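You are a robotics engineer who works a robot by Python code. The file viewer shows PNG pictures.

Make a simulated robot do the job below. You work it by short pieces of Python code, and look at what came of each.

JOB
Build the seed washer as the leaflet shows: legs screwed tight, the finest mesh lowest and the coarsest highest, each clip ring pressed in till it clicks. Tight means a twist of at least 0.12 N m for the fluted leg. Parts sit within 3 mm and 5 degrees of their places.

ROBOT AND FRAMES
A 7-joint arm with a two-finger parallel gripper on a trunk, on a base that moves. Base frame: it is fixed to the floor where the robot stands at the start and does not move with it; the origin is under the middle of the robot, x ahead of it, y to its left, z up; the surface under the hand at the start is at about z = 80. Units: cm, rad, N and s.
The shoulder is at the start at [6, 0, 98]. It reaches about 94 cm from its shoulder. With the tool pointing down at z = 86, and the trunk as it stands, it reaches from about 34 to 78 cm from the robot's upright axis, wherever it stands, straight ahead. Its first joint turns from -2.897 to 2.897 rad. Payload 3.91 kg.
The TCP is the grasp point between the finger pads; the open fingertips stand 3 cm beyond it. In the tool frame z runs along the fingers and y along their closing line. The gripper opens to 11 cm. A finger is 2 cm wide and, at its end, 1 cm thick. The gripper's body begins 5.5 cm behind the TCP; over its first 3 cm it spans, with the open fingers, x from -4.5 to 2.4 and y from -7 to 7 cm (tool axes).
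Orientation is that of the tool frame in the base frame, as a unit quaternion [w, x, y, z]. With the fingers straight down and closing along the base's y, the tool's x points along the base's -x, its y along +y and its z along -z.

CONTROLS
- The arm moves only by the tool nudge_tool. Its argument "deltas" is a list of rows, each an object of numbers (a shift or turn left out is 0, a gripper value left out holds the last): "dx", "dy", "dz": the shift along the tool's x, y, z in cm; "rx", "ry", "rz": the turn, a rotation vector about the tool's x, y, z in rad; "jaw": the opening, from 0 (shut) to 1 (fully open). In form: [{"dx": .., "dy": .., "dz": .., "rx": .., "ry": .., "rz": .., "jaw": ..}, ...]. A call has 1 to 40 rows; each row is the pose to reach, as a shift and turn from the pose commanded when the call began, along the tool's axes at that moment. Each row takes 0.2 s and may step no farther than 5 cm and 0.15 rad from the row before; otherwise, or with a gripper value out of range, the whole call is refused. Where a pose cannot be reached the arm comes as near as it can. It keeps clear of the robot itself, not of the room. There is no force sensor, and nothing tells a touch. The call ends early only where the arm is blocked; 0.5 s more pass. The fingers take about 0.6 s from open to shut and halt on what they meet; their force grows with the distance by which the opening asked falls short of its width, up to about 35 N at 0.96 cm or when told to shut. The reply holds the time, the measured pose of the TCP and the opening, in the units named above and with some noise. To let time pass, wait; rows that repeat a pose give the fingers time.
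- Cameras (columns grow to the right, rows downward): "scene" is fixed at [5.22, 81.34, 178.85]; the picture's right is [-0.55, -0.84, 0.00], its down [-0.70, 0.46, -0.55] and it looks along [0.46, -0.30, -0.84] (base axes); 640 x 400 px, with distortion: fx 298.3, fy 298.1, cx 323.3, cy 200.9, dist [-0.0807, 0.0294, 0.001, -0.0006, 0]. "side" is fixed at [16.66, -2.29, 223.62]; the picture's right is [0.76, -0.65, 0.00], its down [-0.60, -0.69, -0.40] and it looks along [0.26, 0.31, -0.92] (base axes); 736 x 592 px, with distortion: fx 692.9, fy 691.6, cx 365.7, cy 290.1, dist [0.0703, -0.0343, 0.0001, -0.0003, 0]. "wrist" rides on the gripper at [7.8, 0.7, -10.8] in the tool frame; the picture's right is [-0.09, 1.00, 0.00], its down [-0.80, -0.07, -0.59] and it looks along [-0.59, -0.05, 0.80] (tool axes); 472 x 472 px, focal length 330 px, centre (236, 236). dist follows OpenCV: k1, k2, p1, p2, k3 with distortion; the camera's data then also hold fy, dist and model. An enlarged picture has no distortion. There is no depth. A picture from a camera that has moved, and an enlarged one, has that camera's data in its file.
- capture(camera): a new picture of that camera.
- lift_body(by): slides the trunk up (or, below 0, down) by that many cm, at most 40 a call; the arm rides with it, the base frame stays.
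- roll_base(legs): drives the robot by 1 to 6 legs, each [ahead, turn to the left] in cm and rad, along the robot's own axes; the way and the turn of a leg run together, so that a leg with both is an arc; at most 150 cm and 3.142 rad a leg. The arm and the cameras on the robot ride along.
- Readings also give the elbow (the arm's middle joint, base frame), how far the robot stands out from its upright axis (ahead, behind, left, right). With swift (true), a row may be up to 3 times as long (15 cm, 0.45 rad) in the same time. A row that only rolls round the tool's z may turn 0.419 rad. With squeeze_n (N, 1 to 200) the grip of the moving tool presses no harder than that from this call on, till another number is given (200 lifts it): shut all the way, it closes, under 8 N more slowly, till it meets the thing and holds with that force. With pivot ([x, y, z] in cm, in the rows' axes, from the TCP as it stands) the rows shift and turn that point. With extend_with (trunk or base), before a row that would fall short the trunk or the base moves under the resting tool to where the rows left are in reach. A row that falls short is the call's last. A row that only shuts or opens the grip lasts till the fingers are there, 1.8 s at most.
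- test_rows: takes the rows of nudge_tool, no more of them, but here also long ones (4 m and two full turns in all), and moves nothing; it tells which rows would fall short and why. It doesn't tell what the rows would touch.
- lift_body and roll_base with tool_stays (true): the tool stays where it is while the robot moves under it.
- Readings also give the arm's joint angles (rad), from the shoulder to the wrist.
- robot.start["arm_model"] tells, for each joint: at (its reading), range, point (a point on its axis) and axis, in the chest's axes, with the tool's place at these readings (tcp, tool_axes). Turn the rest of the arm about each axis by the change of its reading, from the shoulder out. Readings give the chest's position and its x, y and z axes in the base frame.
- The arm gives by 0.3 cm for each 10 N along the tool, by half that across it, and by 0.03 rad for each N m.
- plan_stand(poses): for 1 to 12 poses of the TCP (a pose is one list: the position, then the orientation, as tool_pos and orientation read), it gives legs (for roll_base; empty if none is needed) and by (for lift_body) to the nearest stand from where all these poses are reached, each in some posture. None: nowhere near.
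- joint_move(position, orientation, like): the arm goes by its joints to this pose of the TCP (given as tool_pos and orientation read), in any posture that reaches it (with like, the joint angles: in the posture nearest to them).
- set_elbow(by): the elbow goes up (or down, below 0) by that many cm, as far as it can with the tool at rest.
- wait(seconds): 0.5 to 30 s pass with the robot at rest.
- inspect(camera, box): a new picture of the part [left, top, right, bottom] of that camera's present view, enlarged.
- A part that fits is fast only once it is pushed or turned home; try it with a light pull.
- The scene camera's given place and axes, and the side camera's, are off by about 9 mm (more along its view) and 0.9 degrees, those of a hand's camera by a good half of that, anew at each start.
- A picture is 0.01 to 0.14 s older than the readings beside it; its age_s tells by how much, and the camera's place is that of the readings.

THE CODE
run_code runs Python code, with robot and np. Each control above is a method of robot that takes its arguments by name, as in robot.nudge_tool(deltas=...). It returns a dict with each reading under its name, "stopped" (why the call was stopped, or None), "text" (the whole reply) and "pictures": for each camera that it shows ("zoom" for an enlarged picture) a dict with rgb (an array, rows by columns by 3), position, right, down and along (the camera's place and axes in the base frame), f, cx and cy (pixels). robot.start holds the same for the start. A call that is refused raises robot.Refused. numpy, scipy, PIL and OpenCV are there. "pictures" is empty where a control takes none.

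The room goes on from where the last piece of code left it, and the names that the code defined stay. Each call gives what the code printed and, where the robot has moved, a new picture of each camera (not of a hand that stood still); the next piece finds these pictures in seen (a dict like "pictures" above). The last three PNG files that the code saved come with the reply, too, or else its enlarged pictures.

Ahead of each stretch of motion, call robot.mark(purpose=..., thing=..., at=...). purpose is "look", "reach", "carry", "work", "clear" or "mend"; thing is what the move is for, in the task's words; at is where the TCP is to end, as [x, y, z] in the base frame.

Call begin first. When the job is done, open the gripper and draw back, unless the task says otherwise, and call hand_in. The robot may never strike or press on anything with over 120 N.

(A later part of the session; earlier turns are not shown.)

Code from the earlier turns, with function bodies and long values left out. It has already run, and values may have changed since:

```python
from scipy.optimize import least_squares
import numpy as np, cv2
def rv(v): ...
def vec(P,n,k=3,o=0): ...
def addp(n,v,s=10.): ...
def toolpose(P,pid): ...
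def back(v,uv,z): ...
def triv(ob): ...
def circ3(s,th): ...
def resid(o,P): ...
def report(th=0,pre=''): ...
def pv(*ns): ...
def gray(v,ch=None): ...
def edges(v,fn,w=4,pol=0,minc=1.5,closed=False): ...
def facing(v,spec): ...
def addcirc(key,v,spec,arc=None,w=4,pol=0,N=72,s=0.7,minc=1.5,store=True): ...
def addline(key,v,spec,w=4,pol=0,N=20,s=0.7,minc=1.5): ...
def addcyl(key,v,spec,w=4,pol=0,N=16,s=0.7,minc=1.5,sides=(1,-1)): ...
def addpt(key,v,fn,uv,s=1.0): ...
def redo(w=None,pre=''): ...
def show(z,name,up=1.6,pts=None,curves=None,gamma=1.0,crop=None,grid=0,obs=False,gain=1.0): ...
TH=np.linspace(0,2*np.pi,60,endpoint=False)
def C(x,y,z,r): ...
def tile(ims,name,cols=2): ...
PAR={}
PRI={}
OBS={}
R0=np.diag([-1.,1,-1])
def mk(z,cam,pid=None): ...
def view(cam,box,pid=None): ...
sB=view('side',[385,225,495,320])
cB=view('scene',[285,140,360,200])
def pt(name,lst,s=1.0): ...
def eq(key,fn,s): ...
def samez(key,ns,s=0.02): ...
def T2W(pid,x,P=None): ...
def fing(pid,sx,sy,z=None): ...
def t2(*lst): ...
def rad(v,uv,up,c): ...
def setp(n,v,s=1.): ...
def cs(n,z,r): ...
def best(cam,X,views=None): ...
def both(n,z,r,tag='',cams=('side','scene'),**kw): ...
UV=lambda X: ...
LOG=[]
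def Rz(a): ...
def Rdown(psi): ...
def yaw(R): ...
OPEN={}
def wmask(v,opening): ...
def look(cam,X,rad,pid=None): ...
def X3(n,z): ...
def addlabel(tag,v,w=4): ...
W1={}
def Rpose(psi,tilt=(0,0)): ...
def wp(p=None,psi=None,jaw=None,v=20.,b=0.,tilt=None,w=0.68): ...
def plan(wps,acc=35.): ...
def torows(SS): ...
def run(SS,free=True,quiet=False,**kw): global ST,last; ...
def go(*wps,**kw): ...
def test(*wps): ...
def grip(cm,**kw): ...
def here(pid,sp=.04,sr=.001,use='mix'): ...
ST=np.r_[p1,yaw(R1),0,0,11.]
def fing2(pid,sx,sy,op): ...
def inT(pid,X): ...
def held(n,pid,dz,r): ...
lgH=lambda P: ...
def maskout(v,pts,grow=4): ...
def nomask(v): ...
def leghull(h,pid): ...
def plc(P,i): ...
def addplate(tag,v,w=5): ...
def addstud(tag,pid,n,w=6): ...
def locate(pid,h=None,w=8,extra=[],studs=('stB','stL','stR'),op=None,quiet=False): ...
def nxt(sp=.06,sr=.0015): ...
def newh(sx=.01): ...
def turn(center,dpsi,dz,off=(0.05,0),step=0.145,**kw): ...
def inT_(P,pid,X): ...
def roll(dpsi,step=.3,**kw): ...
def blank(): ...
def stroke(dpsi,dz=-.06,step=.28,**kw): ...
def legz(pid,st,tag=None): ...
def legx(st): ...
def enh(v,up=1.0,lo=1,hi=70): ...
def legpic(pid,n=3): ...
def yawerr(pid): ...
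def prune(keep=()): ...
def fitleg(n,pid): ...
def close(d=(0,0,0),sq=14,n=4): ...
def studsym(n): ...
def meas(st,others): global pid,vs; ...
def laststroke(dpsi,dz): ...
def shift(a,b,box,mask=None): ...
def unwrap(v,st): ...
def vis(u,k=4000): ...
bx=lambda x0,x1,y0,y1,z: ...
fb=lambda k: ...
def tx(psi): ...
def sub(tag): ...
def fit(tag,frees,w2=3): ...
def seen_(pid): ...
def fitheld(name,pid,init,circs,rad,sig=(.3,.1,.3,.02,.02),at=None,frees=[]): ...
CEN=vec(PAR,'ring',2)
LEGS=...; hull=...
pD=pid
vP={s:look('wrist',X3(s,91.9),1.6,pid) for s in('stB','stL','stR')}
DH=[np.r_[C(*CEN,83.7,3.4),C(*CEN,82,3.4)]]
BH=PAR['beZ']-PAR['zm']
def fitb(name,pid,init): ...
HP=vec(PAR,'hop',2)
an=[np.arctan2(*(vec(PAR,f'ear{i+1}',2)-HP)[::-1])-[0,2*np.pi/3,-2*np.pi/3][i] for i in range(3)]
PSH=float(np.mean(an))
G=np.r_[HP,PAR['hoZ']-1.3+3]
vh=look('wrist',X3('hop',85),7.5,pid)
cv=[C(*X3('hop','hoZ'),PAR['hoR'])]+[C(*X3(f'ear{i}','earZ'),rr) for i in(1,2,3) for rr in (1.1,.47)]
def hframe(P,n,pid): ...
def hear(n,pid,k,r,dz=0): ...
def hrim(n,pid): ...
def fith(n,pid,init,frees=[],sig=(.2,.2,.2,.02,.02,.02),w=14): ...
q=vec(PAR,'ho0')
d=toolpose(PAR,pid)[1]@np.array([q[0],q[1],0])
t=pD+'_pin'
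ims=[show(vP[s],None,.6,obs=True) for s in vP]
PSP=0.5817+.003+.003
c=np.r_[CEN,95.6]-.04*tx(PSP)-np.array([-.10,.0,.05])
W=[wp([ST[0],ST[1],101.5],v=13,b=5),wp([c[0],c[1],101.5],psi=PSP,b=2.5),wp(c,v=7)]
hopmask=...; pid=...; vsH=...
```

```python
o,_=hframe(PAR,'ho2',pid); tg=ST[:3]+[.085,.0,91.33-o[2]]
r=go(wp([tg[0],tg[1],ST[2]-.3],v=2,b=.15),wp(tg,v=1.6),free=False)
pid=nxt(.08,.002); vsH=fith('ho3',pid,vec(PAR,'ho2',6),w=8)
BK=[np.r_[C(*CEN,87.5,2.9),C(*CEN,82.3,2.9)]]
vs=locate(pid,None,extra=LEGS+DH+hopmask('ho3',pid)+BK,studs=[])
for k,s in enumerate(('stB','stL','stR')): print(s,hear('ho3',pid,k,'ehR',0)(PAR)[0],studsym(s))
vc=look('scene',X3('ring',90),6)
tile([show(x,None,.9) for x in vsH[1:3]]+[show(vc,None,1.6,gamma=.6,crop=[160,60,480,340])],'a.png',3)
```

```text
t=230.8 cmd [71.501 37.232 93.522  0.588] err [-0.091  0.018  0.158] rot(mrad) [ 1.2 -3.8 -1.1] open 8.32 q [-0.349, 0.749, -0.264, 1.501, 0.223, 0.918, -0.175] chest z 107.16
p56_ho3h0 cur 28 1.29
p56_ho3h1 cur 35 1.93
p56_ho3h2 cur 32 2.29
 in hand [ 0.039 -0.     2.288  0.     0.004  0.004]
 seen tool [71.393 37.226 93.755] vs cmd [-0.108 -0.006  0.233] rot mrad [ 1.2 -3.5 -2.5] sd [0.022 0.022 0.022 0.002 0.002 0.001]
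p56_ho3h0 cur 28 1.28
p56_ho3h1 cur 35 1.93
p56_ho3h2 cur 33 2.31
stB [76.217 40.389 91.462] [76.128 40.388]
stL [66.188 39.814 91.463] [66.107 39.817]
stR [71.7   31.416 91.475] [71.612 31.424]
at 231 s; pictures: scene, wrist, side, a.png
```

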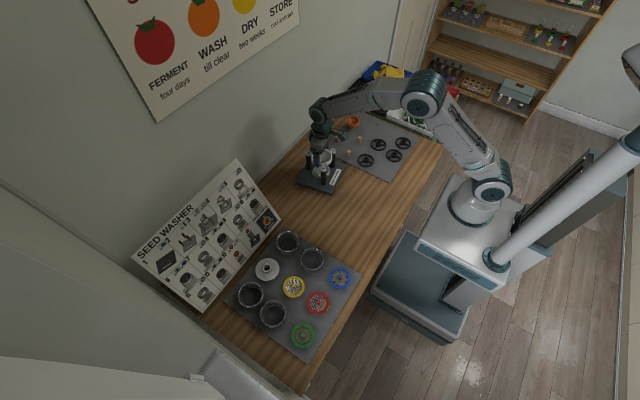

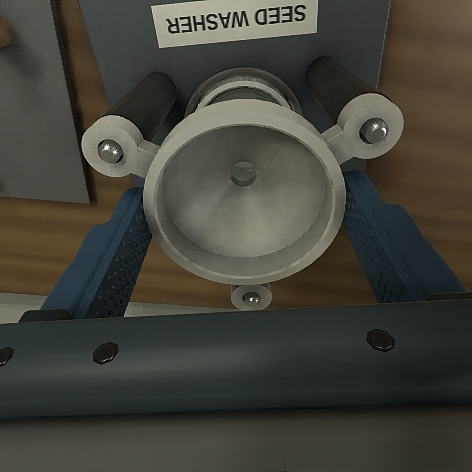

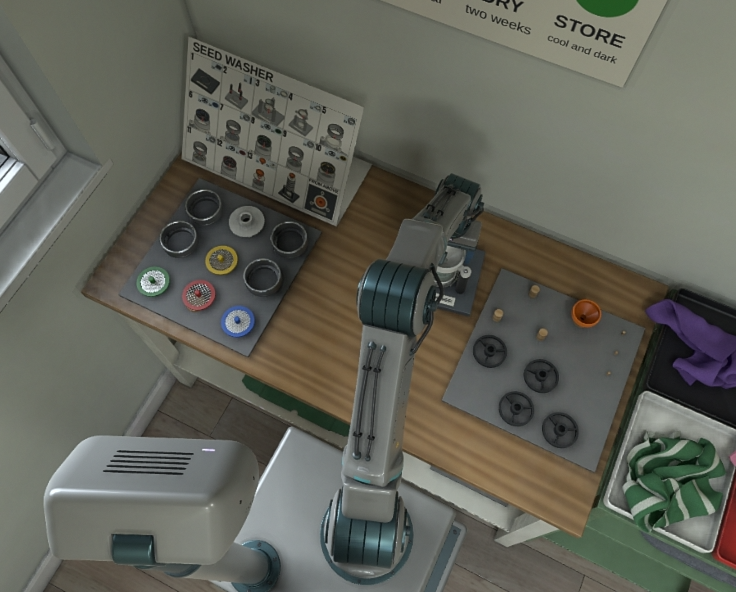

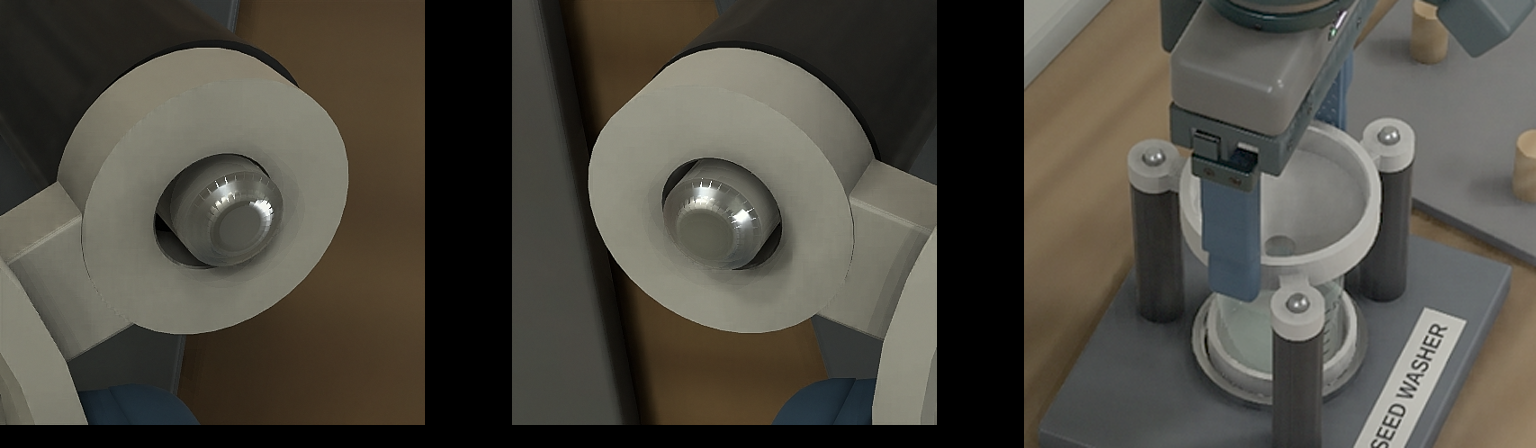

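```python
robot.mark(purpose='clear',thing='hopper',at=[ST[0]-6,ST[1],103])
r=grip(9.8)
pid=nxt(.08,.002); vsH=fith('ho4',pid,vec(PAR,'ho3',6),w=10); vs=locate(pid,None,extra=LEGS+DH+hopmask('ho4',pid)+BK,studs=[])
HOP=hrim('ho4',pid)(PAR); print('hopper rim',HOP[0],HOP[2][:,2])
sLf=view('side',[175,30,375,230]); cLf=view('scene',[125,150,290,315])
LF=[t2((sLf,a,1),(cLf,b,1)) for a,b in [((116,22),(137,257)),((629,226),(392,21)),((549,576),(499,166)),((93,379),(309,389))]]
for X,e in LF: print(UV(X)[0],X[2].round(1),e)
for n in 'r1 r2 r3 r4 lid blue green yellow red fun c1 c2 c3 c4'.split(): print(n,vec(PAR,n,2),UV(vec(PAR,n,2))[0])
ch=np.mean([l['chest position'] for l in LOG[1:]],0); hd=np.mean([np.arctan2(l['chest axes'][0][1],l['chest axes'][0][0]) for l in LOG[1:]]); print(ch,hd,UV(ch))
def fwd(x,y,h,legs):
    for L,a in legs:
        if abs(a)<1e-9: x+=L*np.cos(h); y+=L*np.sin(h)
        else: x+=L/a*(np.sin(h+a)-np.sin(h)); y+=L/a*(np.cos(h)-np.cos(h+a))
        h+=a
    return np.array([x,y,h])
def mk3(z): return [[-z[0],-z[0]/27],[0,z[0]/27+z[1]/27+(.407-hd)],[z[1],-z[1]/27]]
so=least_squares(lambda z:UV(fwd(ch[0],ch[1],hd,mk3(z)))[0]-[16.6,10.3],[20,20]); LEG3=mk3(so.x); print(LEG3)
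r=go(wp([ST[0],ST[1],99.5],v=12,b=3),wp([ST[0]-7,ST[1]-3,103],v=12))
blank()
```

```text
t=231.4 cmd [71.501 37.232 93.522  0.588] err [-0.121 -0.012 -0.012] rot(mrad) [ 1.2 -3.8 -1.1] open 9.8 q [-0.349, 0.75, -0.264, 1.501, 0.223, 0.916, -0.173] chest z 107.15
p57_ho4h0 cur 28 1.51
p57_ho4h1 cur 34 2.43
p57_ho4h2 cur 31 2.03
 in hand [ 0.038 -0.001  2.153  0.002  0.004  0.006]
 seen tool [71.391 37.222 93.611] vs cmd [-0.11  -0.01   0.089] rot mrad [ 1.2 -3.4 -2.1] sd [0.022 0.022 0.021 0.002 0.002 0.001]
p57_ho4h0 cur 28 1.47
p57_ho4h1 cur 33 2.42
p57_ho4h2 cur 31 1.99
hopper rim [71.366 37.204 92.083] [-0.002  0.002  1.   ]
[96.209 74.624] 106.3 [0.03 0.03]
[96.251 32.804] 106.2 [0.067 0.067]
[81.287 32.727] 80.1 [0.103 0.103]
[81.456 74.874] 80.1 [0.062 0.062]
r1 [50.488 65.394] [72.253 40.062]
r2 [40.258 61.747] [61.414 40.763]
r3 [40.854 84.75 ] [71.069 61.651]
r4 [31.79  81.578] [61.49  62.327]
lid [46.295 76.093] [72.638 51.547]
blue [29.997 57.356] [50.254 40.794]
green [21.494 77.179] [50.294 62.363]
yellow [36.021 71.671] [61.452 51.554]
red [27.21  67.968] [51.896 51.641]
fun [86.767  9.374] [ 83.388 -25.743]
c1 [66.811 17.071] [ 68.11  -10.775]
c2 [71.109  6.227] [ 67.764 -22.434]
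c3 [62.139  4.72 ] [ 58.93  -20.267]
c4 [65.717 -4.07 ] [ 58.736 -29.755]
[ 16.919   3.407 106.996] 0.3968193818874285 [[16.886 -3.57 ]]
[[np.float64(-19.892630549137895), np.float64(-0.7367640944125147)], [0, np.float64(1.4659067793530287)], [np.float64(19.411975804354455), np.float64(-0.7189620668279427)]]
t=233.5 cmd [ 64.501  34.232 103.      0.588] err [-0.121  0.068  0.06 ] rot(mrad) [ 1.7 -5.7 -1.1] open 9.8 q [-0.426, 0.449, -0.291, 1.728, 0.148, 0.981, -0.112] chest z 107.16
at 233 s; pictures: scene, wrist, side, a.png
```

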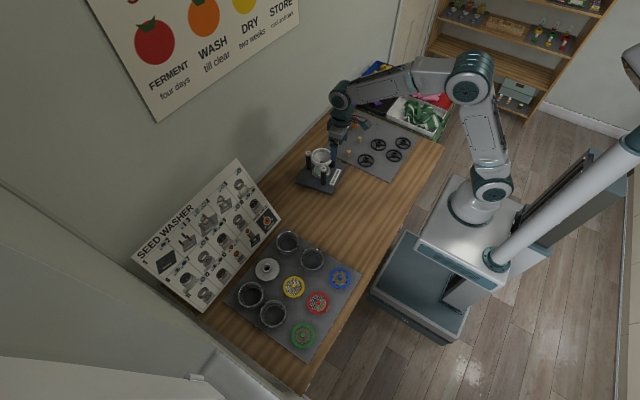

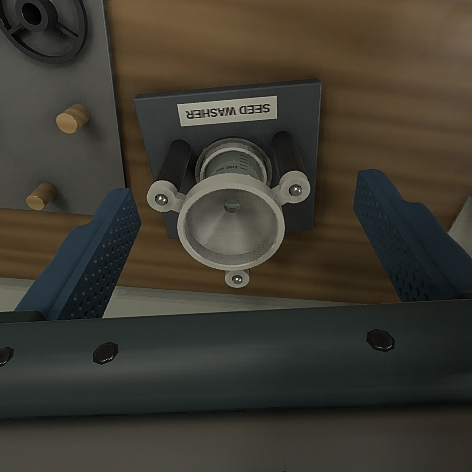

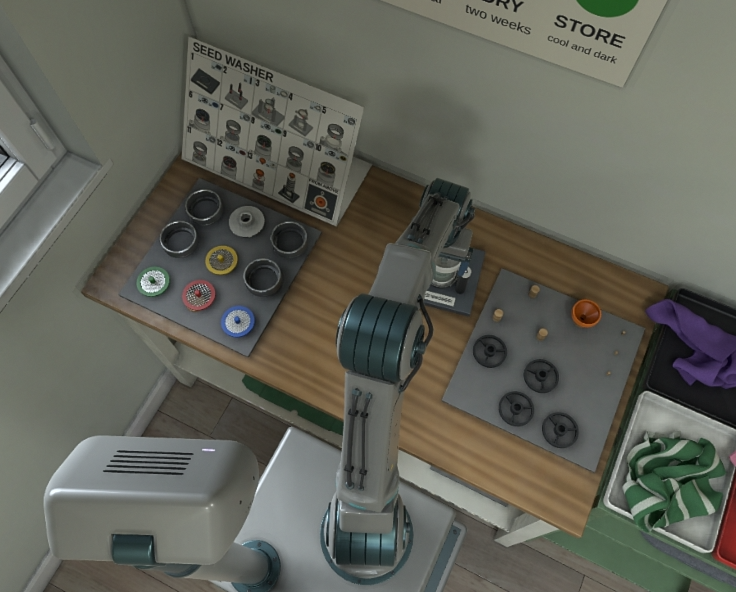

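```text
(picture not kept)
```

```python
pid=nxt(.08,.002); pA_=pid; vHop=look('wrist',np.r_[CEN,91.5],7.5,pid); vs=locate(pid,None,extra=LEGS+DH+hopmask('ho4','p57')+BK,studs=[])
chA=ch.copy(); hdA=hd; nA=len(LOG)
robot.mark(purpose='reach',thing='sieve ring',at=[*vec(PAR,'r2',2),85.3])
r=robot.roll_base(legs=[[float(a),float(b)] for a,b in LEG3]); print(r['text']); rB=r
print(UV(np.array(r['chest position'])),np.arctan2(r['chest axes'][0][1],r['chest axes'][0][0])); blank()
```

```text
seen tool [ 64.319  34.33  103.045] vs cmd [-0.181  0.099  0.045] rot mrad [ 0.8 -4.5 -2.8] sd [0.034 0.034 0.032 0.002 0.002 0.001]
t: 241.5
tool_pos: [58.15, 48.46, 103.0]
orientation: [0.001, -0.302, 0.953, 0.0]
opening: 9.8
joint angles: [-0.422, 0.452, -0.288, 1.721, 0.15, 0.988, -0.113]
elbow: [30.67, 32.76, 139.92]
trunk travel left (down, up): [-51.6, 9.4]
robot x, y, heading: [11.39, 16.44, 0.422]
stands out: [60.5, 25.0, 27.2, 25.8]
chest position: [11.51, 16.41, 106.99]
chest axes: [[0.9122, 0.4098, -0.0003], [-0.4098, 0.9122, 0.0], [0.0002, 0.0001, 1.0]]
[[17.066 10.512]] 0.42222471437220416
at 242 s; pictures: scene, wrist, side, a.png
```

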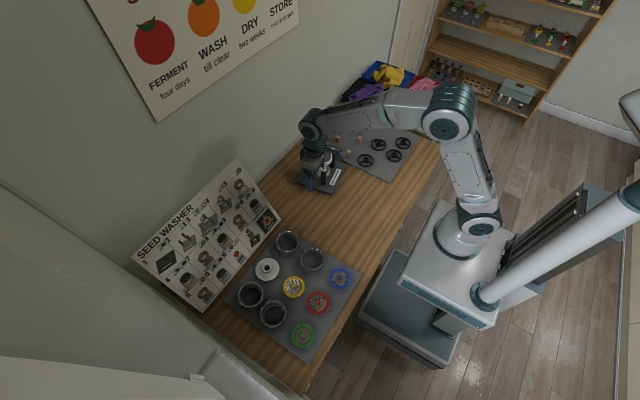

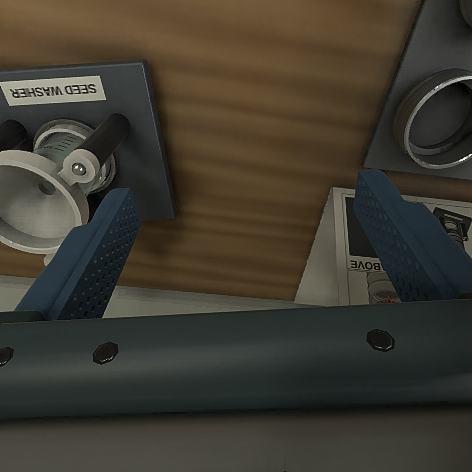

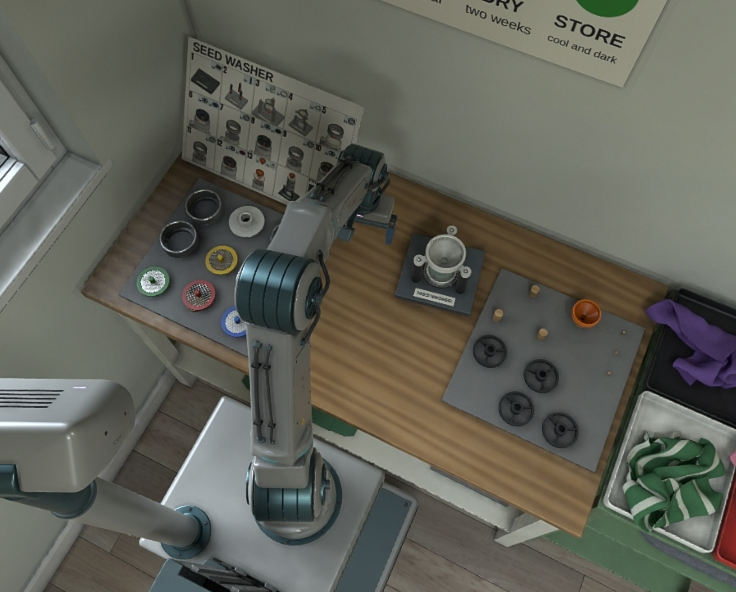

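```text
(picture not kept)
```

```python
STAND='B'; ST=np.r_[58.16,48.465,103.05,0.613,0,0,9.8]
LOG.append(dict({k:v for k,v in rB.items() if k!='pictures'},ST=ST.copy(),e=np.array(rB['tool_pos'])-ST[:3],er=np.zeros(3),free=True,stand='B'))
sN=view('side',[385,225,495,320]); cN=view('scene',[285,140,360,200])
# rigid shift of the plate since the start, from picture shifts of its corners and label
pts=[];dv=[]
for nm,(v0,v1,b) in dict(a=(sB,sN,(195,380,270,455)),b=(sB,sN,(400,435,475,515)),c=(sB,sN,(515,520,585,580)),d=(sB,sN,(65,395,125,465)),e=(cB,cN,(355,265,405,310)),f=(cB,cN,(405,182,450,225))).items():
    try:
        s_,cc=shift(v0,v1,b); u=np.array([(b[0]+b[2])/2,(b[1]+b[3])/2]); X0=back(v0,u,82)[0]; X1=back(v0,u+s_,82)[0]; print(nm,s_,cc,(X1-X0)[:2])
        if cc>.98: pts.append(X0[:2]); dv.append((X1-X0)[:2])
    except Exception as ex: print(nm,'no')
pts=np.array(pts)-CEN; dv=np.array(dv); A_=np.r_[np.c_[np.ones(len(pts)),np.zeros(len(pts)),-pts[:,1]],np.c_[np.zeros(len(pts)),np.ones(len(pts)),pts[:,0]]]
mv=np.linalg.lstsq(A_,np.r_[dv[:,0],dv[:,1]],rcond=None)[0]; print('plate moved',mv.round(4))
setp('top0',[71.33,37.22,92.08],.3); vS=look('side',vec(PAR,'top0'),7); vC=look('scene',vec(PAR,'top0'),7)
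addcirc('top0s',vS,lambda P:(vec(P,'top0'),P['hoR']),arc=[(95,160),(200,265)],w=5,pol=-1); addcirc('top0c',vC,lambda P:(vec(P,'top0'),P['hoR']),arc=[(100,260)],w=3,pol=-1)
fit('top0',['top0']); pv('top0')
tile([show(vS,None,1.,obs=True),show(vC,None,1.2,obs=True)],'a.png')
```

```text
a [1.45 0.23] 0.999 [ 0.033 -0.04 ]
b [ 1.55 -0.25] 0.997 [ 0.048 -0.029]
c [ 1.39 -0.59] 0.993 [ 0.053 -0.016]
d [1.41 0.81] 0.993 [ 0.017 -0.056]
e [ 0.17 -0.62] 0.998 [ 0.034 -0.036]
f [-0.04 -0.64] 0.998 [ 0.044 -0.029]
plate moved [ 0.028 -0.019  0.003]
top0c cur 16 2.66
top0 [71.5   37.263 91.828] +- [0.019 0.013 0.035]
at 242 s; pictures: a.png
```

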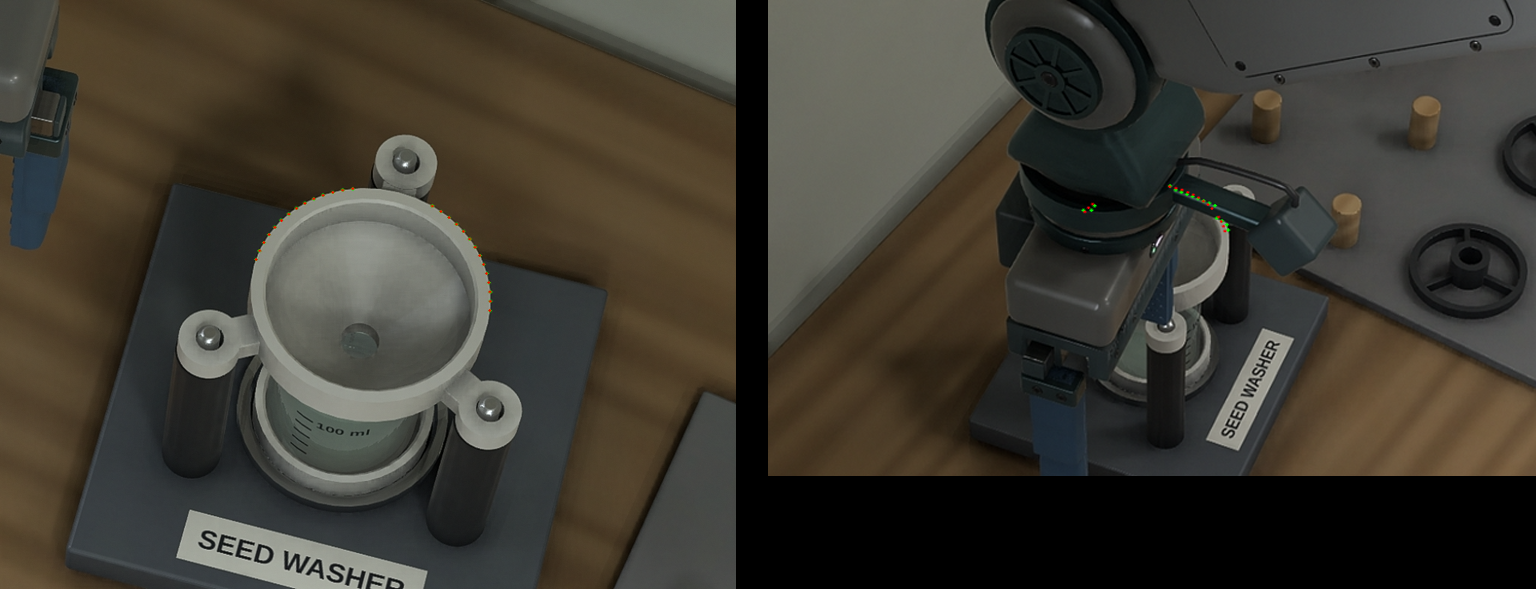

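```python
OBS.pop('top0c'); PAR['top0.2']=92.08; PRI['top0.2']=(92.08,.01); fit('top0',['top0']); pv('top0')
OBS0=dict(OBS); OBS.clear()
Rm2=Rz(mv[2])[:2,:2]; c0=CEN.copy()
for n in ['lab1','lab2','lab3','lab4','stB','stL','stR','pl','ring']:
    x=Rm2@(vec(PAR,n,2)-c0)+c0+mv[:2]; PAR[n+'.0'],PAR[n+'.1']=x
PAR['pl.2']+=mv[2]; CEN=vec(PAR,'ring',2); print(CEN)
PSL=0.407+np.pi/4
G=X3('r2',PAR['svZ']+1.0); robot.mark(purpose='reach',thing='sieve ring',at=list(G))
W=[wp([G[0],G[1],95],psi=PSL,jaw=9.9,b=7),wp(G,v=9)]
if 'every row' in test(*W): r=go(*W)
pid=nxt(); vr_=look('wrist',X3('r2',83),5.5,pid)
show(vr_,'a.png',2,curves=[C(*X3('r2','svZ'),PAR['svR']),C(*X3('r2','zm'),3.5)],gamma=.7,grid=50)
```

```text
top0 [71.388 37.182 92.08 ] +- [0.012 0.011 0.01 ]
[71.31  37.191]
13 rows: every row is in reach
t=244.5 cmd [40.258 61.747 85.119  1.192] err [-0.098  0.073 -0.069] rot(mrad) [ 5.  -3.8  1.4] open 9.8 q [-0.691, 0.702, -0.051, 1.899, 0.056, 0.536, -0.168] chest z 106.99
at 245 s; pictures: scene, wrist, side, a.png
```

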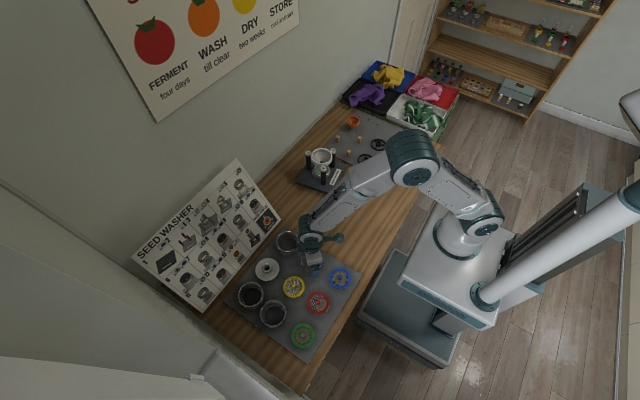

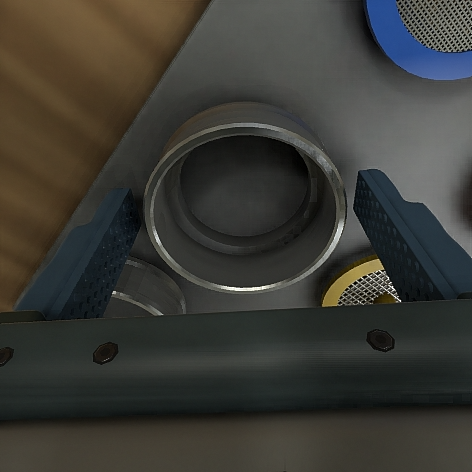

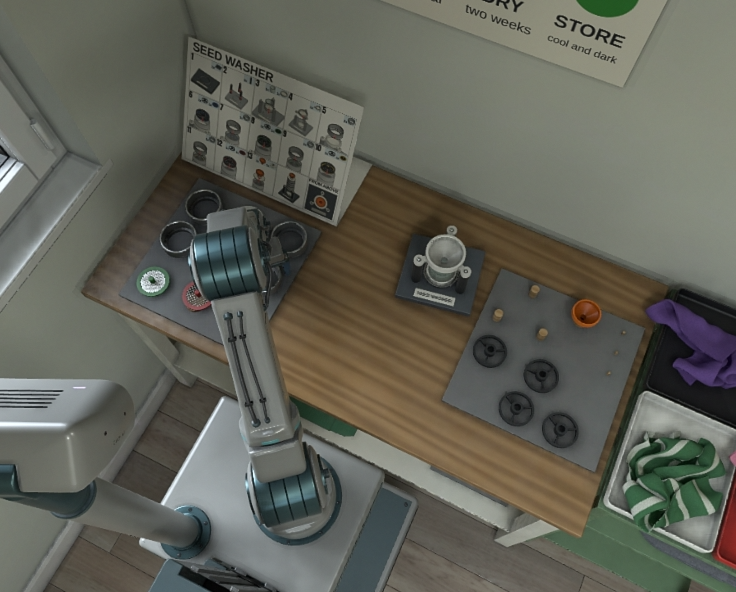

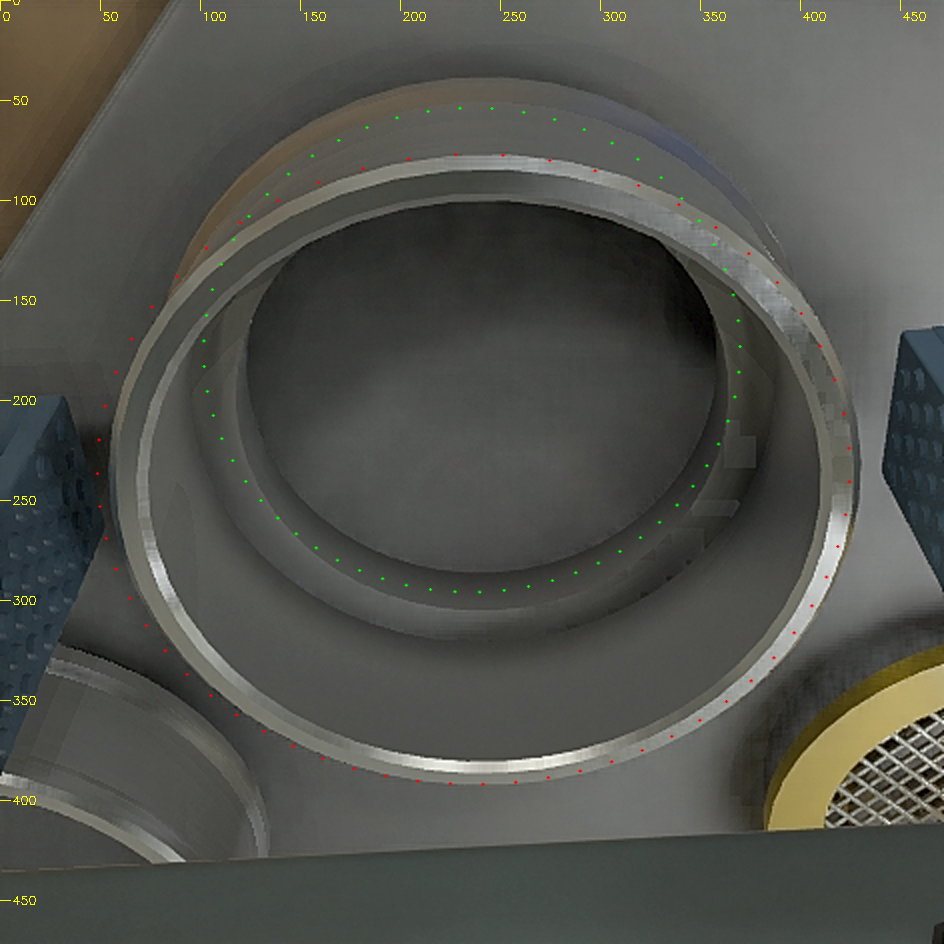

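```python
t=pid+'_'; setp('r2',vec(PAR,'r2',2),.3); PRI['svZ']=(PAR['svZ'],.03); PRI['svR']=(4.07,.05)
for n,v_,s_ in [('boR',3.72,.2),('leZ',81.9,.5),('spRi',3.2,.3),('lbdR',4.1,.1),('lbdZ',81.6,.4)]: setp(n,v_,s_)
addcirc(t+'o',vr_,cs('r2','svZ','svR'),arc=(100,260),w=9)
fit(t,['r2'],3)
c=X3('r2',0)
def rz(uv,z): X=back(vr_,np.array(uv)/2.,z)[0]; return np.linalg.norm(X[:2]-c[:2])
for nm,uvs in dict(boreTop=[(150,480),(819,460),(480,201),(480,760)],ledgeOut=[(192,385),(775,360),(480,641)],ledgeIn=[(236,385),(728,370),(480,610)],botIn=[(247,360),(716,350),(480,572)],bead=[(490,77),(215,190),(770,210)]).items():
    best_=min([(np.std([rz(u,z) for u in uvs]),z,np.mean([rz(u,z) for u in uvs])) for z in np.arange(80,84.5,.02)]); print(nm,np.round(best_,3))
addcirc(t+'i',vr_,cs('r2',lambda P:P['svZ']-.15,'boR'),w=5,pol=1)
fit(t,['r2','boR','svR']); pv('r2','boR','svR'); print(inT(pid,X3('r2','svZ')))
vm=look('wrist',X3('blue',82)+[2,2,0],3,pid)
show(vr_,'a.png',1.4,obs=True,gamma=.7)
```

```text
boreTop [ 0.006 84.12   3.612]
ledgeOut [ 0.01  81.76   3.612]
ledgeIn [ 0.002 81.74   3.063]
botIn [ 0.004 80.86   3.053]
bead [ 0.011 82.1    4.182]
r2 [40.191 61.895] +- [0.006 0.007]
boR [3.676] +- [0.005]
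svR [3.97] +- [0.008]
[-0.076  0.     0.932]
at 245 s; pictures: a.png
```

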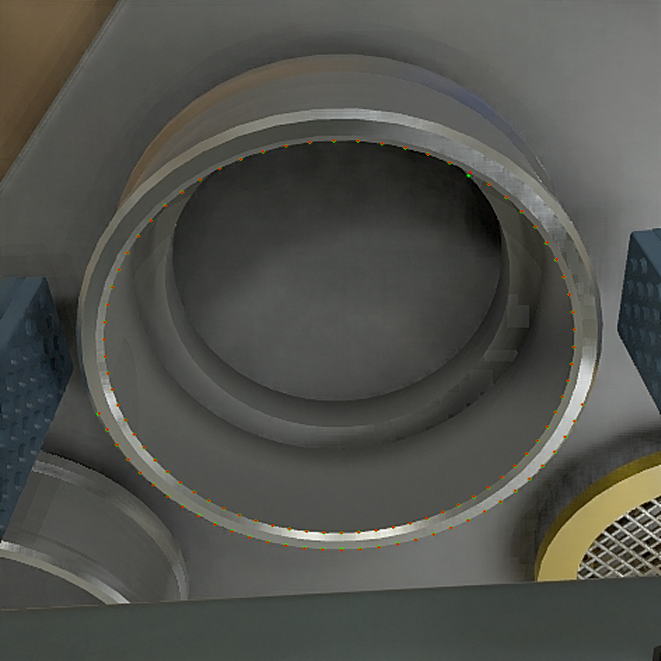

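```python
SVH=PAR['svZ']-PAR['zm']; SVC=[(0,'svR',(105,255),0),(-.15,'boR',None,1)]
def fitring(name,pid,init,sig=(.2,.1,.2,.015,.015)): return fitheld(name,pid,init,SVC,5.2,sig=sig)
q=inT(pid,X3('r2','svZ')); d=toolpose(PAR,pid)[1]@np.array([q[0]*.5,q[1],0])
r=close(d,sq=14)
pid=nxt(); v=fitring('g1',pid,[0,0,q[2],0,0])
PSS=0.585; TOP=vec(PAR,'top0').copy()
hv=vec(PAR,'g1'); c=np.r_[TOP[:2],TOP[2]+.55+SVH+hv[2]]-hv[0]*tx(PSS)
def carry(c,psi,zt,v=20,b1=6,b2=2.5):
    return [wp([ST[0],ST[1],zt-1.5],v=14,b=b1),wp([c[0],c[1],zt],psi=psi,b=b2,v=v),wp(c,v=6)]
def clear_ok(W,low,topz,rad=4.3,reach=7.0):
    "lowest point of the load against the stack on the way"
    SS=plan(W); dd=np.linalg.norm(SS[:,:2]-TOP[:2],axis=1); k=(dd<rad+reach)&(dd>.4); m=(SS[k,2]-low-topz).min() if k.any() else 9; print('least clearance over the stack',round(m,2)); return m>.5
W=carry(c,PSS,c[2]+2.5)
if 'every row' in test(*W) and clear_ok(W,SVH+hv[2],TOP[2]) and 7.7<r['opening']<8.5:
    robot.mark(purpose='carry',thing='sieve ring',at=[c[0],c[1],c[2]-1.2]); r=go(*W)
    pid=nxt(.08,.002); v2=fitring('g1b',pid,vec(PAR,'g1',5))
    setp('hy',0.5817+.003,.01)
    def wear(k): return lambda P:((P['top0.0']+5.8*np.cos(P['hy']+k*2*np.pi/3),P['top0.1']+5.8*np.sin(P['hy']+k*2*np.pi/3),P['top0.2']-P['hoH']),P['earR'])
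    vt=look('wrist',TOP,7.5,pid)
    show(vt,'a.png',2,curves=[C(*TOP,PAR['hoR']),C(*TOP,3.7)]+[circ3(wear(k)(PAR),TH) for k in range(3)],gamma=.8,grid=50)
```

```text
t=246.0 cmd [40.271 61.782 85.119  1.192] err [-0.041 -0.012 -0.039] rot(mrad) [ 0.6 -4.4  3. ] open 8.13 q [-0.693, 0.705, -0.051, 1.892, 0.056, 0.545, -0.166] chest z 106.99
 in hand [-0.032 -0.007  0.905 -0.005  0.005]
17 rows: every row is in reach
least clearance over the stack 2.74
t=249.8 cmd [71.361 37.164 96.892  0.585] err [-0.081  0.126 -0.162] rot(mrad) [-2.5  1.3  1.6] open 8.13 q [-0.084, 0.689, -0.271, 1.513, 0.206, 0.967, -0.408] chest z 106.98
 in hand [-0.024 -0.01   0.88  -0.004  0.007]
at 250 s; pictures: scene, wrist, side, a.png
```

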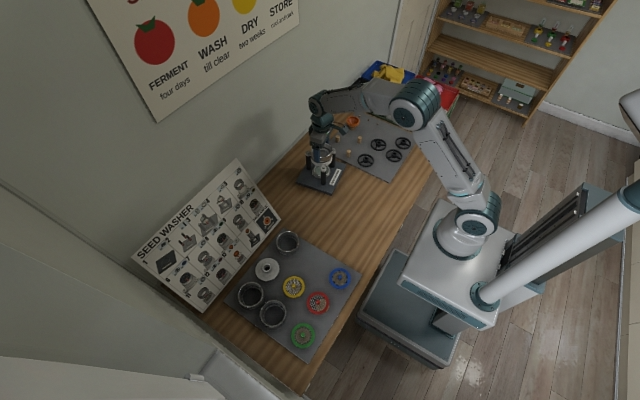

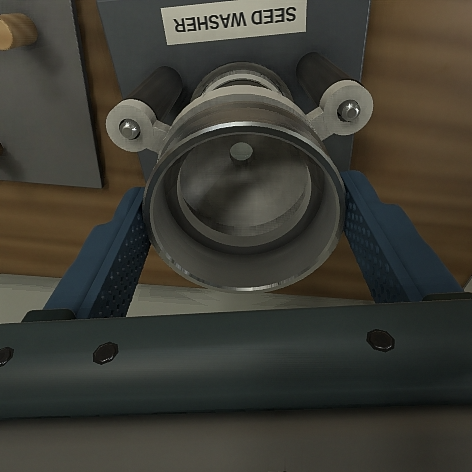

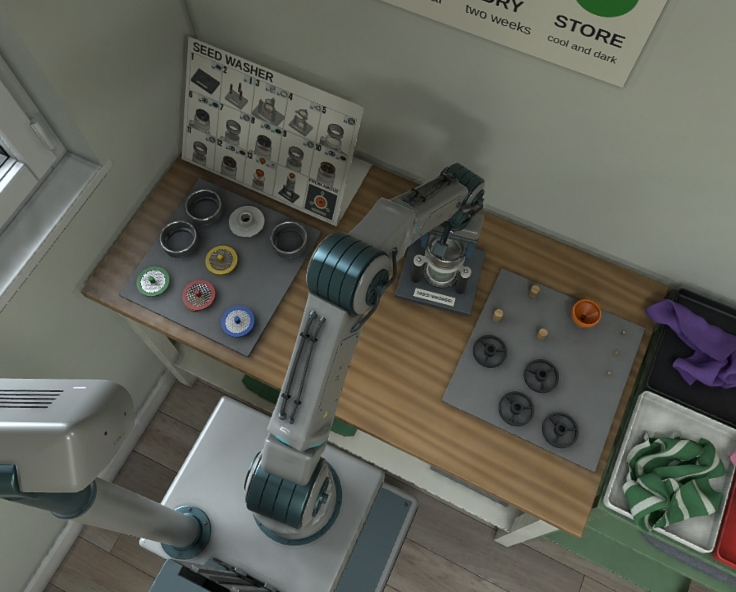

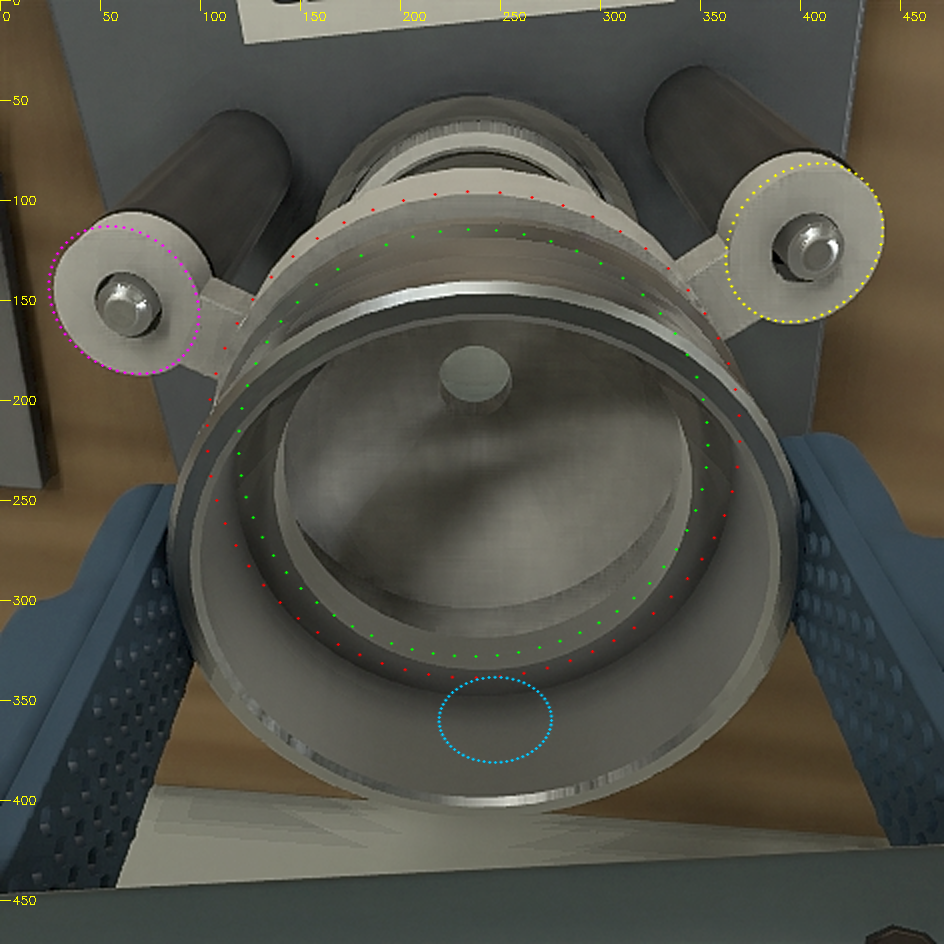

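```python
def stackmask(ztop): return [np.r_[C(*TOP[:2],ztop+.05,4.3),C(*TOP[:2],90.3,4.3)],np.r_[C(*CEN,90.3,3.4),C(*CEN,82,3.4)]]+[np.r_[C(*wear(k)(PAR)[0],1.2),C(*X3(s,82),1.2)] for k,s in enumerate(('stB','stL','stR'))]
def locstack(pid,load=[],ztop=92.1,tops=[],frees=[]):
    tag=pid+'_L'; vs=[]
    v=wmask(view('wrist',[60,0,412,352],pid),OPEN[pid])
    for x in stackmask(ztop)+load: maskout(v,x,2)
    addplate(tag,v,4); addcirc(tag+'ring',v,cs('ring','riZ','riR'),pol=-1,w=3,minc=5); addlabel(tag,v,4); vs.append(v)
    for k in (1,2):
        v=look('wrist',wear(k)(PAR)[0],2.2,pid)
        if v is None: continue
        for x in load+[np.r_[C(*TOP[:2],ztop+.05,4.25),C(*TOP[:2],90.3,4.25)]]: maskout(v,x,3)
        addcirc(tag+f'e{k}',v,wear(k),arc=(95,265),w=14,N=48,pol=-1,minc=3); vs.append(v)
    for i,(spec,arc,pol) in enumerate(tops):
        v=look('wrist',np.array(spec(PAR)[0]),5,pid)
        for x in load: maskout(v,x,2)
        addcirc(tag+f't{i}',v,spec,arc=arc,w=7,pol=pol); vs.append(v)
    fit(tag,[pid]+frees); e=seen_(pid); return vs
PRI['hy']=(PAR['hy'],.01)
vs=locstack(pid,[hull('g1b',pid,4.12,0,-2.7)],frees=['hy']); pv('hy')
sp=held('g1b',pid,-SVH,0)(PAR); print('spigot',sp[0],sp[2][:,2],'top',TOP)
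vS=look('side',TOP+[0,0,2],7)
tile([show(x,None,.9,obs=True,gamma=.8) for x in vs]+[show(vS,None,.72,curves=[C(*TOP,PAR['hoR']),circ3(held('g1b',pid,0,4.0)(PAR),TH)],gamma=.8,crop=[70,0,660,589])],'a.png',4)
```

```text
seen tool [71.251 37.225 96.78 ] vs cmd [-0.11   0.061 -0.112] rot [-1.6 -0.4  0.8]
hy [0.583] +- [0.001]
spigot [71.25  37.22  92.543] [0.008 0.003 1.   ] top [71.388 37.182 92.08 ]
at 250 s; pictures: a.png
```

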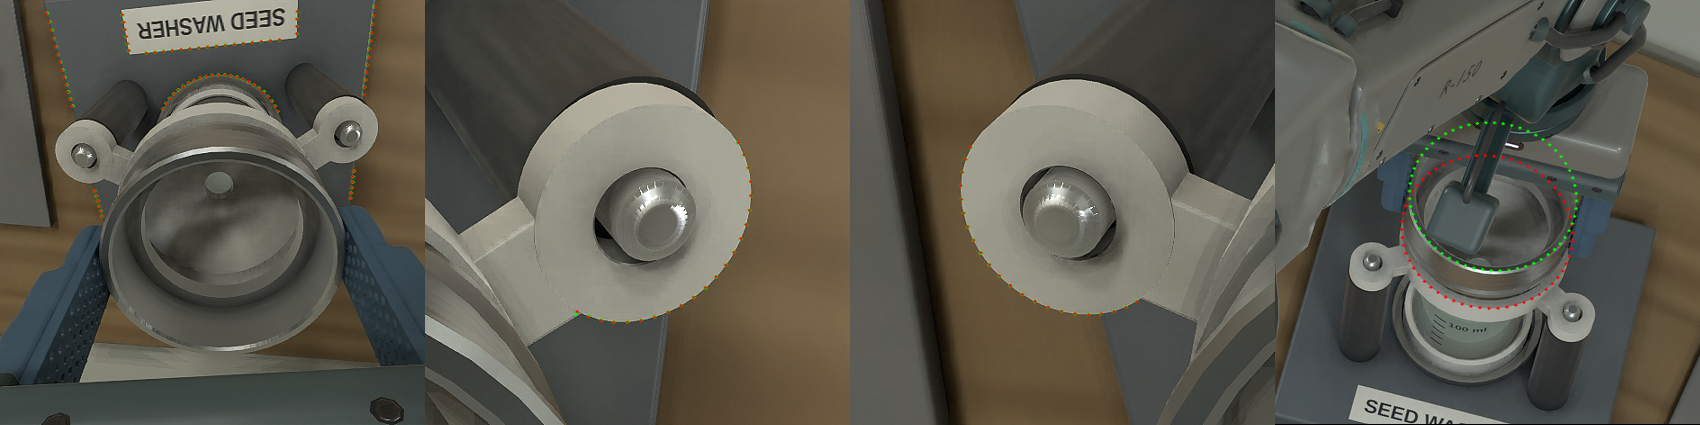

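```python
def lower(dxy,dz,gain=.7,v=1.8):
    tg=ST[:3]+np.r_[np.array(dxy)*gain,dz]
    return go(wp([tg[0],tg[1],ST[2]-min(.25,abs(dz)/3)],v=2,b=.12),wp(tg,v=v),free=False)
r=lower(TOP[:2]-sp[0][:2],TOP[2]-.85-sp[0][2])
pid=nxt(.08,.002); v2=fitring('g1c',pid,vec(PAR,'g1b',5)); vs=locstack(pid,[hull('g1c',pid,4.12,0,-2.7)])
sp=held('g1c',pid,-SVH,0)(PAR); print('spigot',sp[0],sp[2][:,2],'top',TOP)
vC=look('scene',TOP+[0,0,1],5); vS=look('side',TOP+[0,0,1],5)
tile([show(vC,None,2,gamma=.7,crop=[180,80,460,320]),show(vS,None,1.3,gamma=.7,crop=[150,150,590,520])],'a.png')
```

```text
t=251.2 cmd [71.458 37.137 95.579  0.585] err [0.022 0.113 0.191] rot(mrad) [-3.8 -1.2  1.6] open 8.13 q [-0.08, 0.707, -0.265, 1.513, 0.208, 0.949, -0.412] chest z 106.99
 in hand [-0.021 -0.01   0.876 -0.004  0.008]
 seen tool [71.471 37.181 95.829] vs cmd [0.013 0.043 0.25 ] rot [-2.1 -2.3  1.3]
spigot [71.474 37.172 91.596] [0.006 0.003 1.   ] top [71.388 37.182 92.08 ]
at 251 s; pictures: scene, wrist, side, a.png
```

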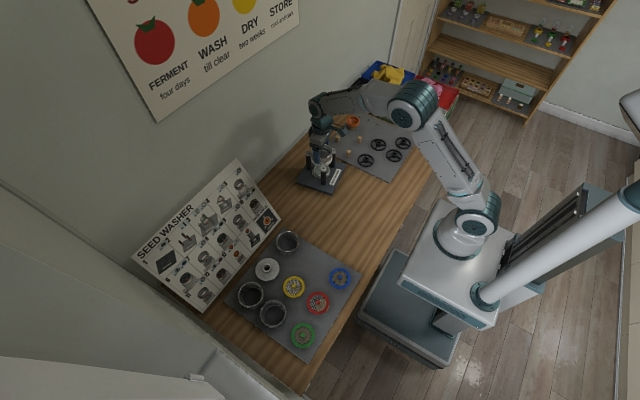

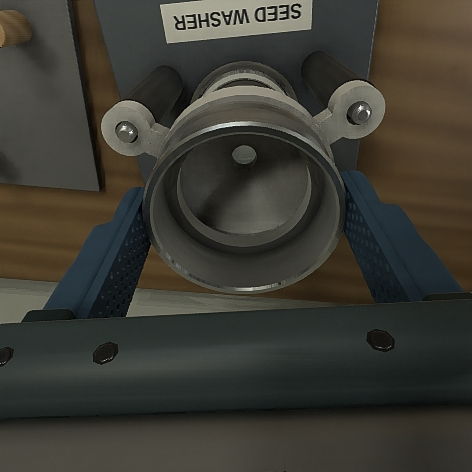

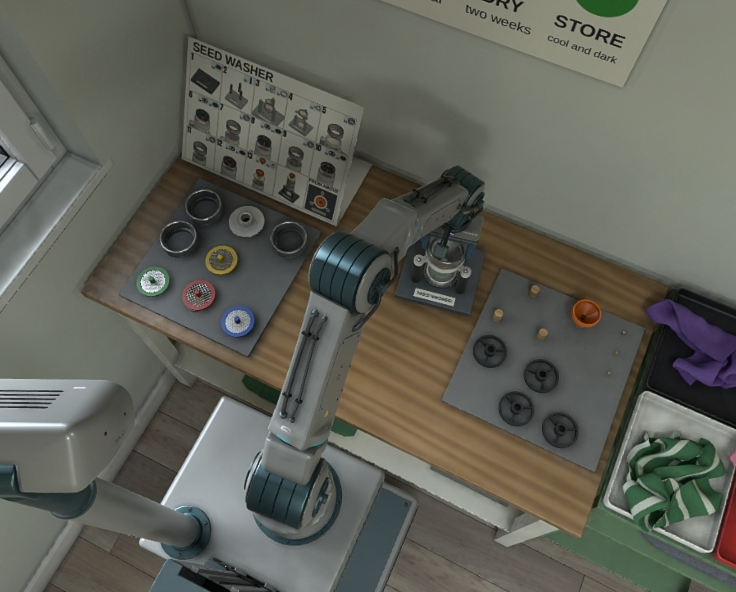

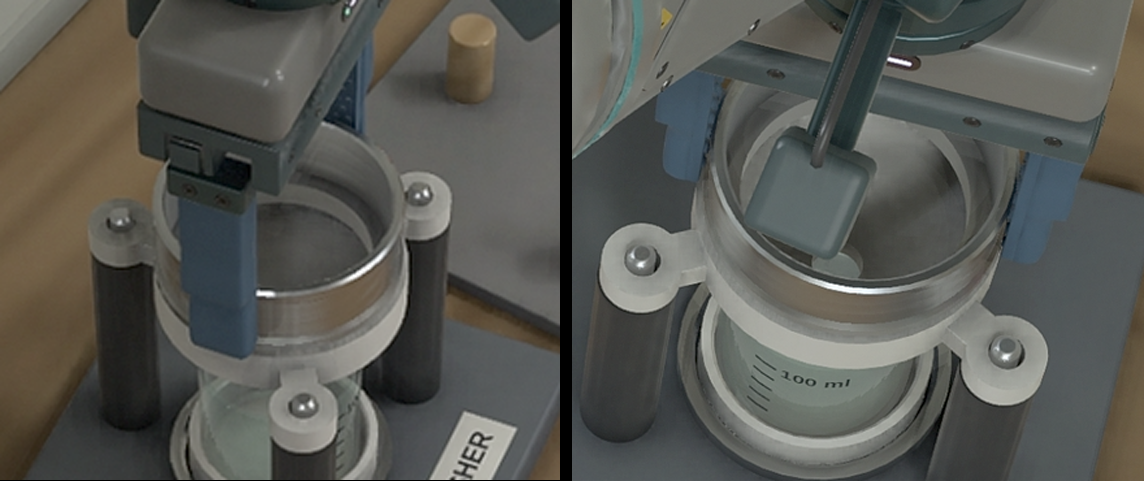

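```python
v1=look('scene',X3('r1',82),5); v1s=look('side',X3('r1',82),5)
cv=[C(*X3('r1',PAR['zm']+.5),4.0),C(*X3('r1',PAR['zm']+1.0),4.0),C(*X3('r1','svZ'),4.0)]
top1=held('g1c',pid,0,0)(PAR)[0]
cv2_=[C(top1[0],top1[1],top1[2]-SVH+.5,4.0),C(top1[0],top1[1],top1[2]-SVH+1.0,4.0),C(*top1,4.0),C(*TOP,PAR['hoR'])]
tile([show(v1,None,3.5,curves=cv,gamma=.6,crop=[235,150,405,300]),show(W1['r2'],None,1.3,curves=[C(*X3('r2',PAR['zm']+.5)+[.06,-.14,0],4.0),C(*X3('r2',PAR['zm'])+[.06,-.14,0],3.55)],gamma=.6,crop=[60,0,472,400]),show(vC,None,3.5,curves=cv2_,gamma=.7,crop=[235,150,405,300])],'a.png',3)
```

```text
at 251 s; pictures: a.png
```

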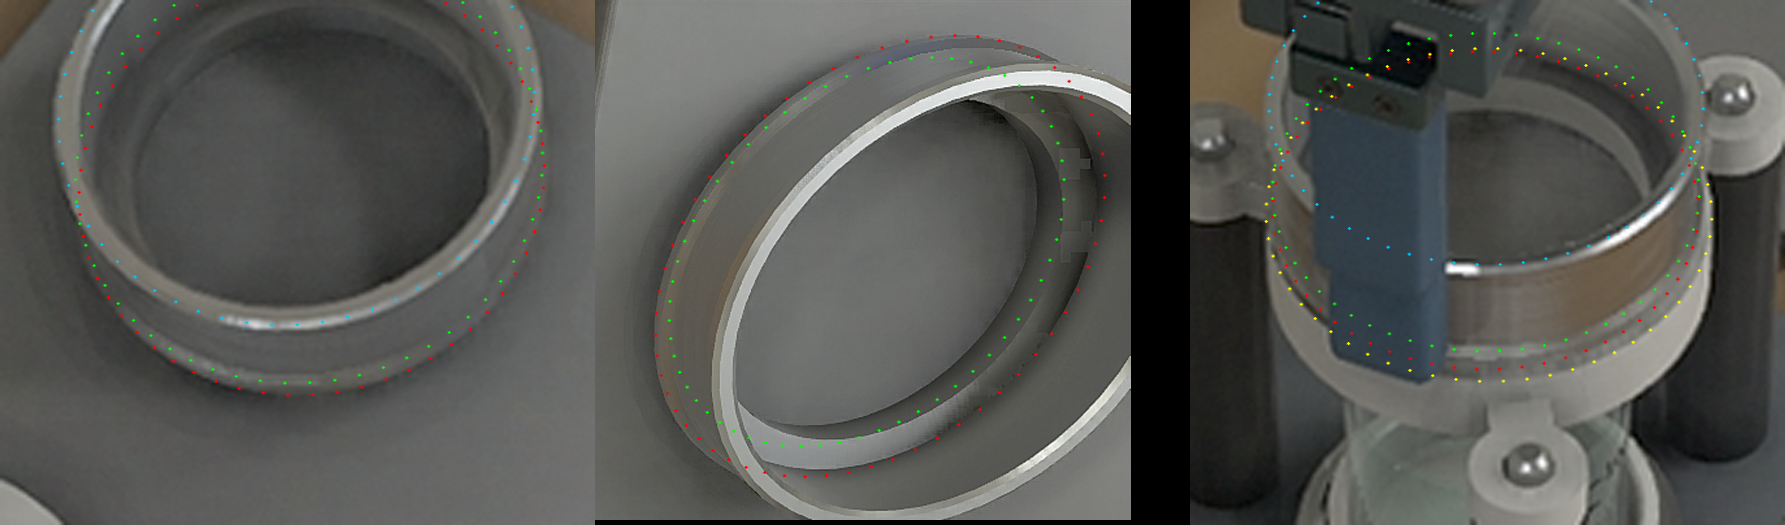

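```python
robot.mark(purpose='clear',thing='sieve ring',at=[ST[0],ST[1],100])
def release(op,up=0.0):
    s=ST.copy(); s[2]+=up; s2=s.copy(); s2[6]=op
    return run([s,s2] if up else [s2],free=False)
r=release(9.6,.25)
pid=nxt(.08,.002); v2=fitring('g1d',pid,vec(PAR,'g1c',5)); vs=locstack(pid,[hull('g1d',pid,4.12,0,-2.7)])
sp=held('g1d',pid,0,0)(PAR); print('ring 1 top',sp[0],sp[2][:,2]); RT=[sp[0].copy()]
def fetch(G,psi,jaw,zup,zt,b=6,v=9): return [wp([ST[0],ST[1],zup],v=12,b=1.5),wp([G[0],G[1],zt],psi=psi,jaw=jaw,b=b),wp(G,v=v)]
def leave_ok(W,topz):
    SS=plan(W); dd=np.linalg.norm(SS[:,:2]-TOP[:2],axis=1); k=(dd<11.5)&(dd>.45); m=(SS[k,2]-3-topz).min(); print('fingertips over the stack',round(m,2)); return m>.4
G=X3('blue',85.3)-[-.05,.05,-.05]; robot.mark(purpose='reach',thing='blue mesh',at=list(G))
W=fetch(G,PSL,3.4,RT[-1][2]+3+3,95)
if 'every row' in test(*W) and leave_ok(W,RT[-1][2]):
    r=go(*W); pid=nxt(); vm=look('wrist',X3('blue',82.3),4.5,pid)
    show(vm,'a.png',2,curves=[C(*X3('blue','meZ'),PAR['meR']),C(*X3('blue','meZ'),PAR['meRi']),C(*X3('blue',83.37),.45)],gamma=.8,grid=50)
```

```text
t=251.9 cmd [71.458 37.137 95.829  0.585] err [-0.018  0.173  0.021] rot(mrad) [-3.8 -1.2  1.6] open 9.66 q [-0.08, 0.703, -0.267, 1.513, 0.208, 0.951, -0.41] chest z 106.98
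 in hand [-0.022 -0.015  0.965 -0.004  0.007]
p63_Lpl1 cur 18 1.02
 seen tool [71.471 37.192 95.913] vs cmd [0.013 0.055 0.085] rot [-2.9 -3.   0.8]
ring 1 top [71.501 37.19  94.948] [0.006 0.003 1.   ]
20 rows: every row is in reach
fingertips over the stack 1.96
t=256.4 cmd [30.047 57.306 85.35   1.192] err [-0.047 -0.036 -0.01 ] rot(mrad) [-0.5 -2.8 -1.4] open 3.49 q [-0.85, 0.576, -0.031, 2.176, 0.038, 0.387, 0.019] chest z 106.95
at 256 s; pictures: scene, wrist, side, a.png
```

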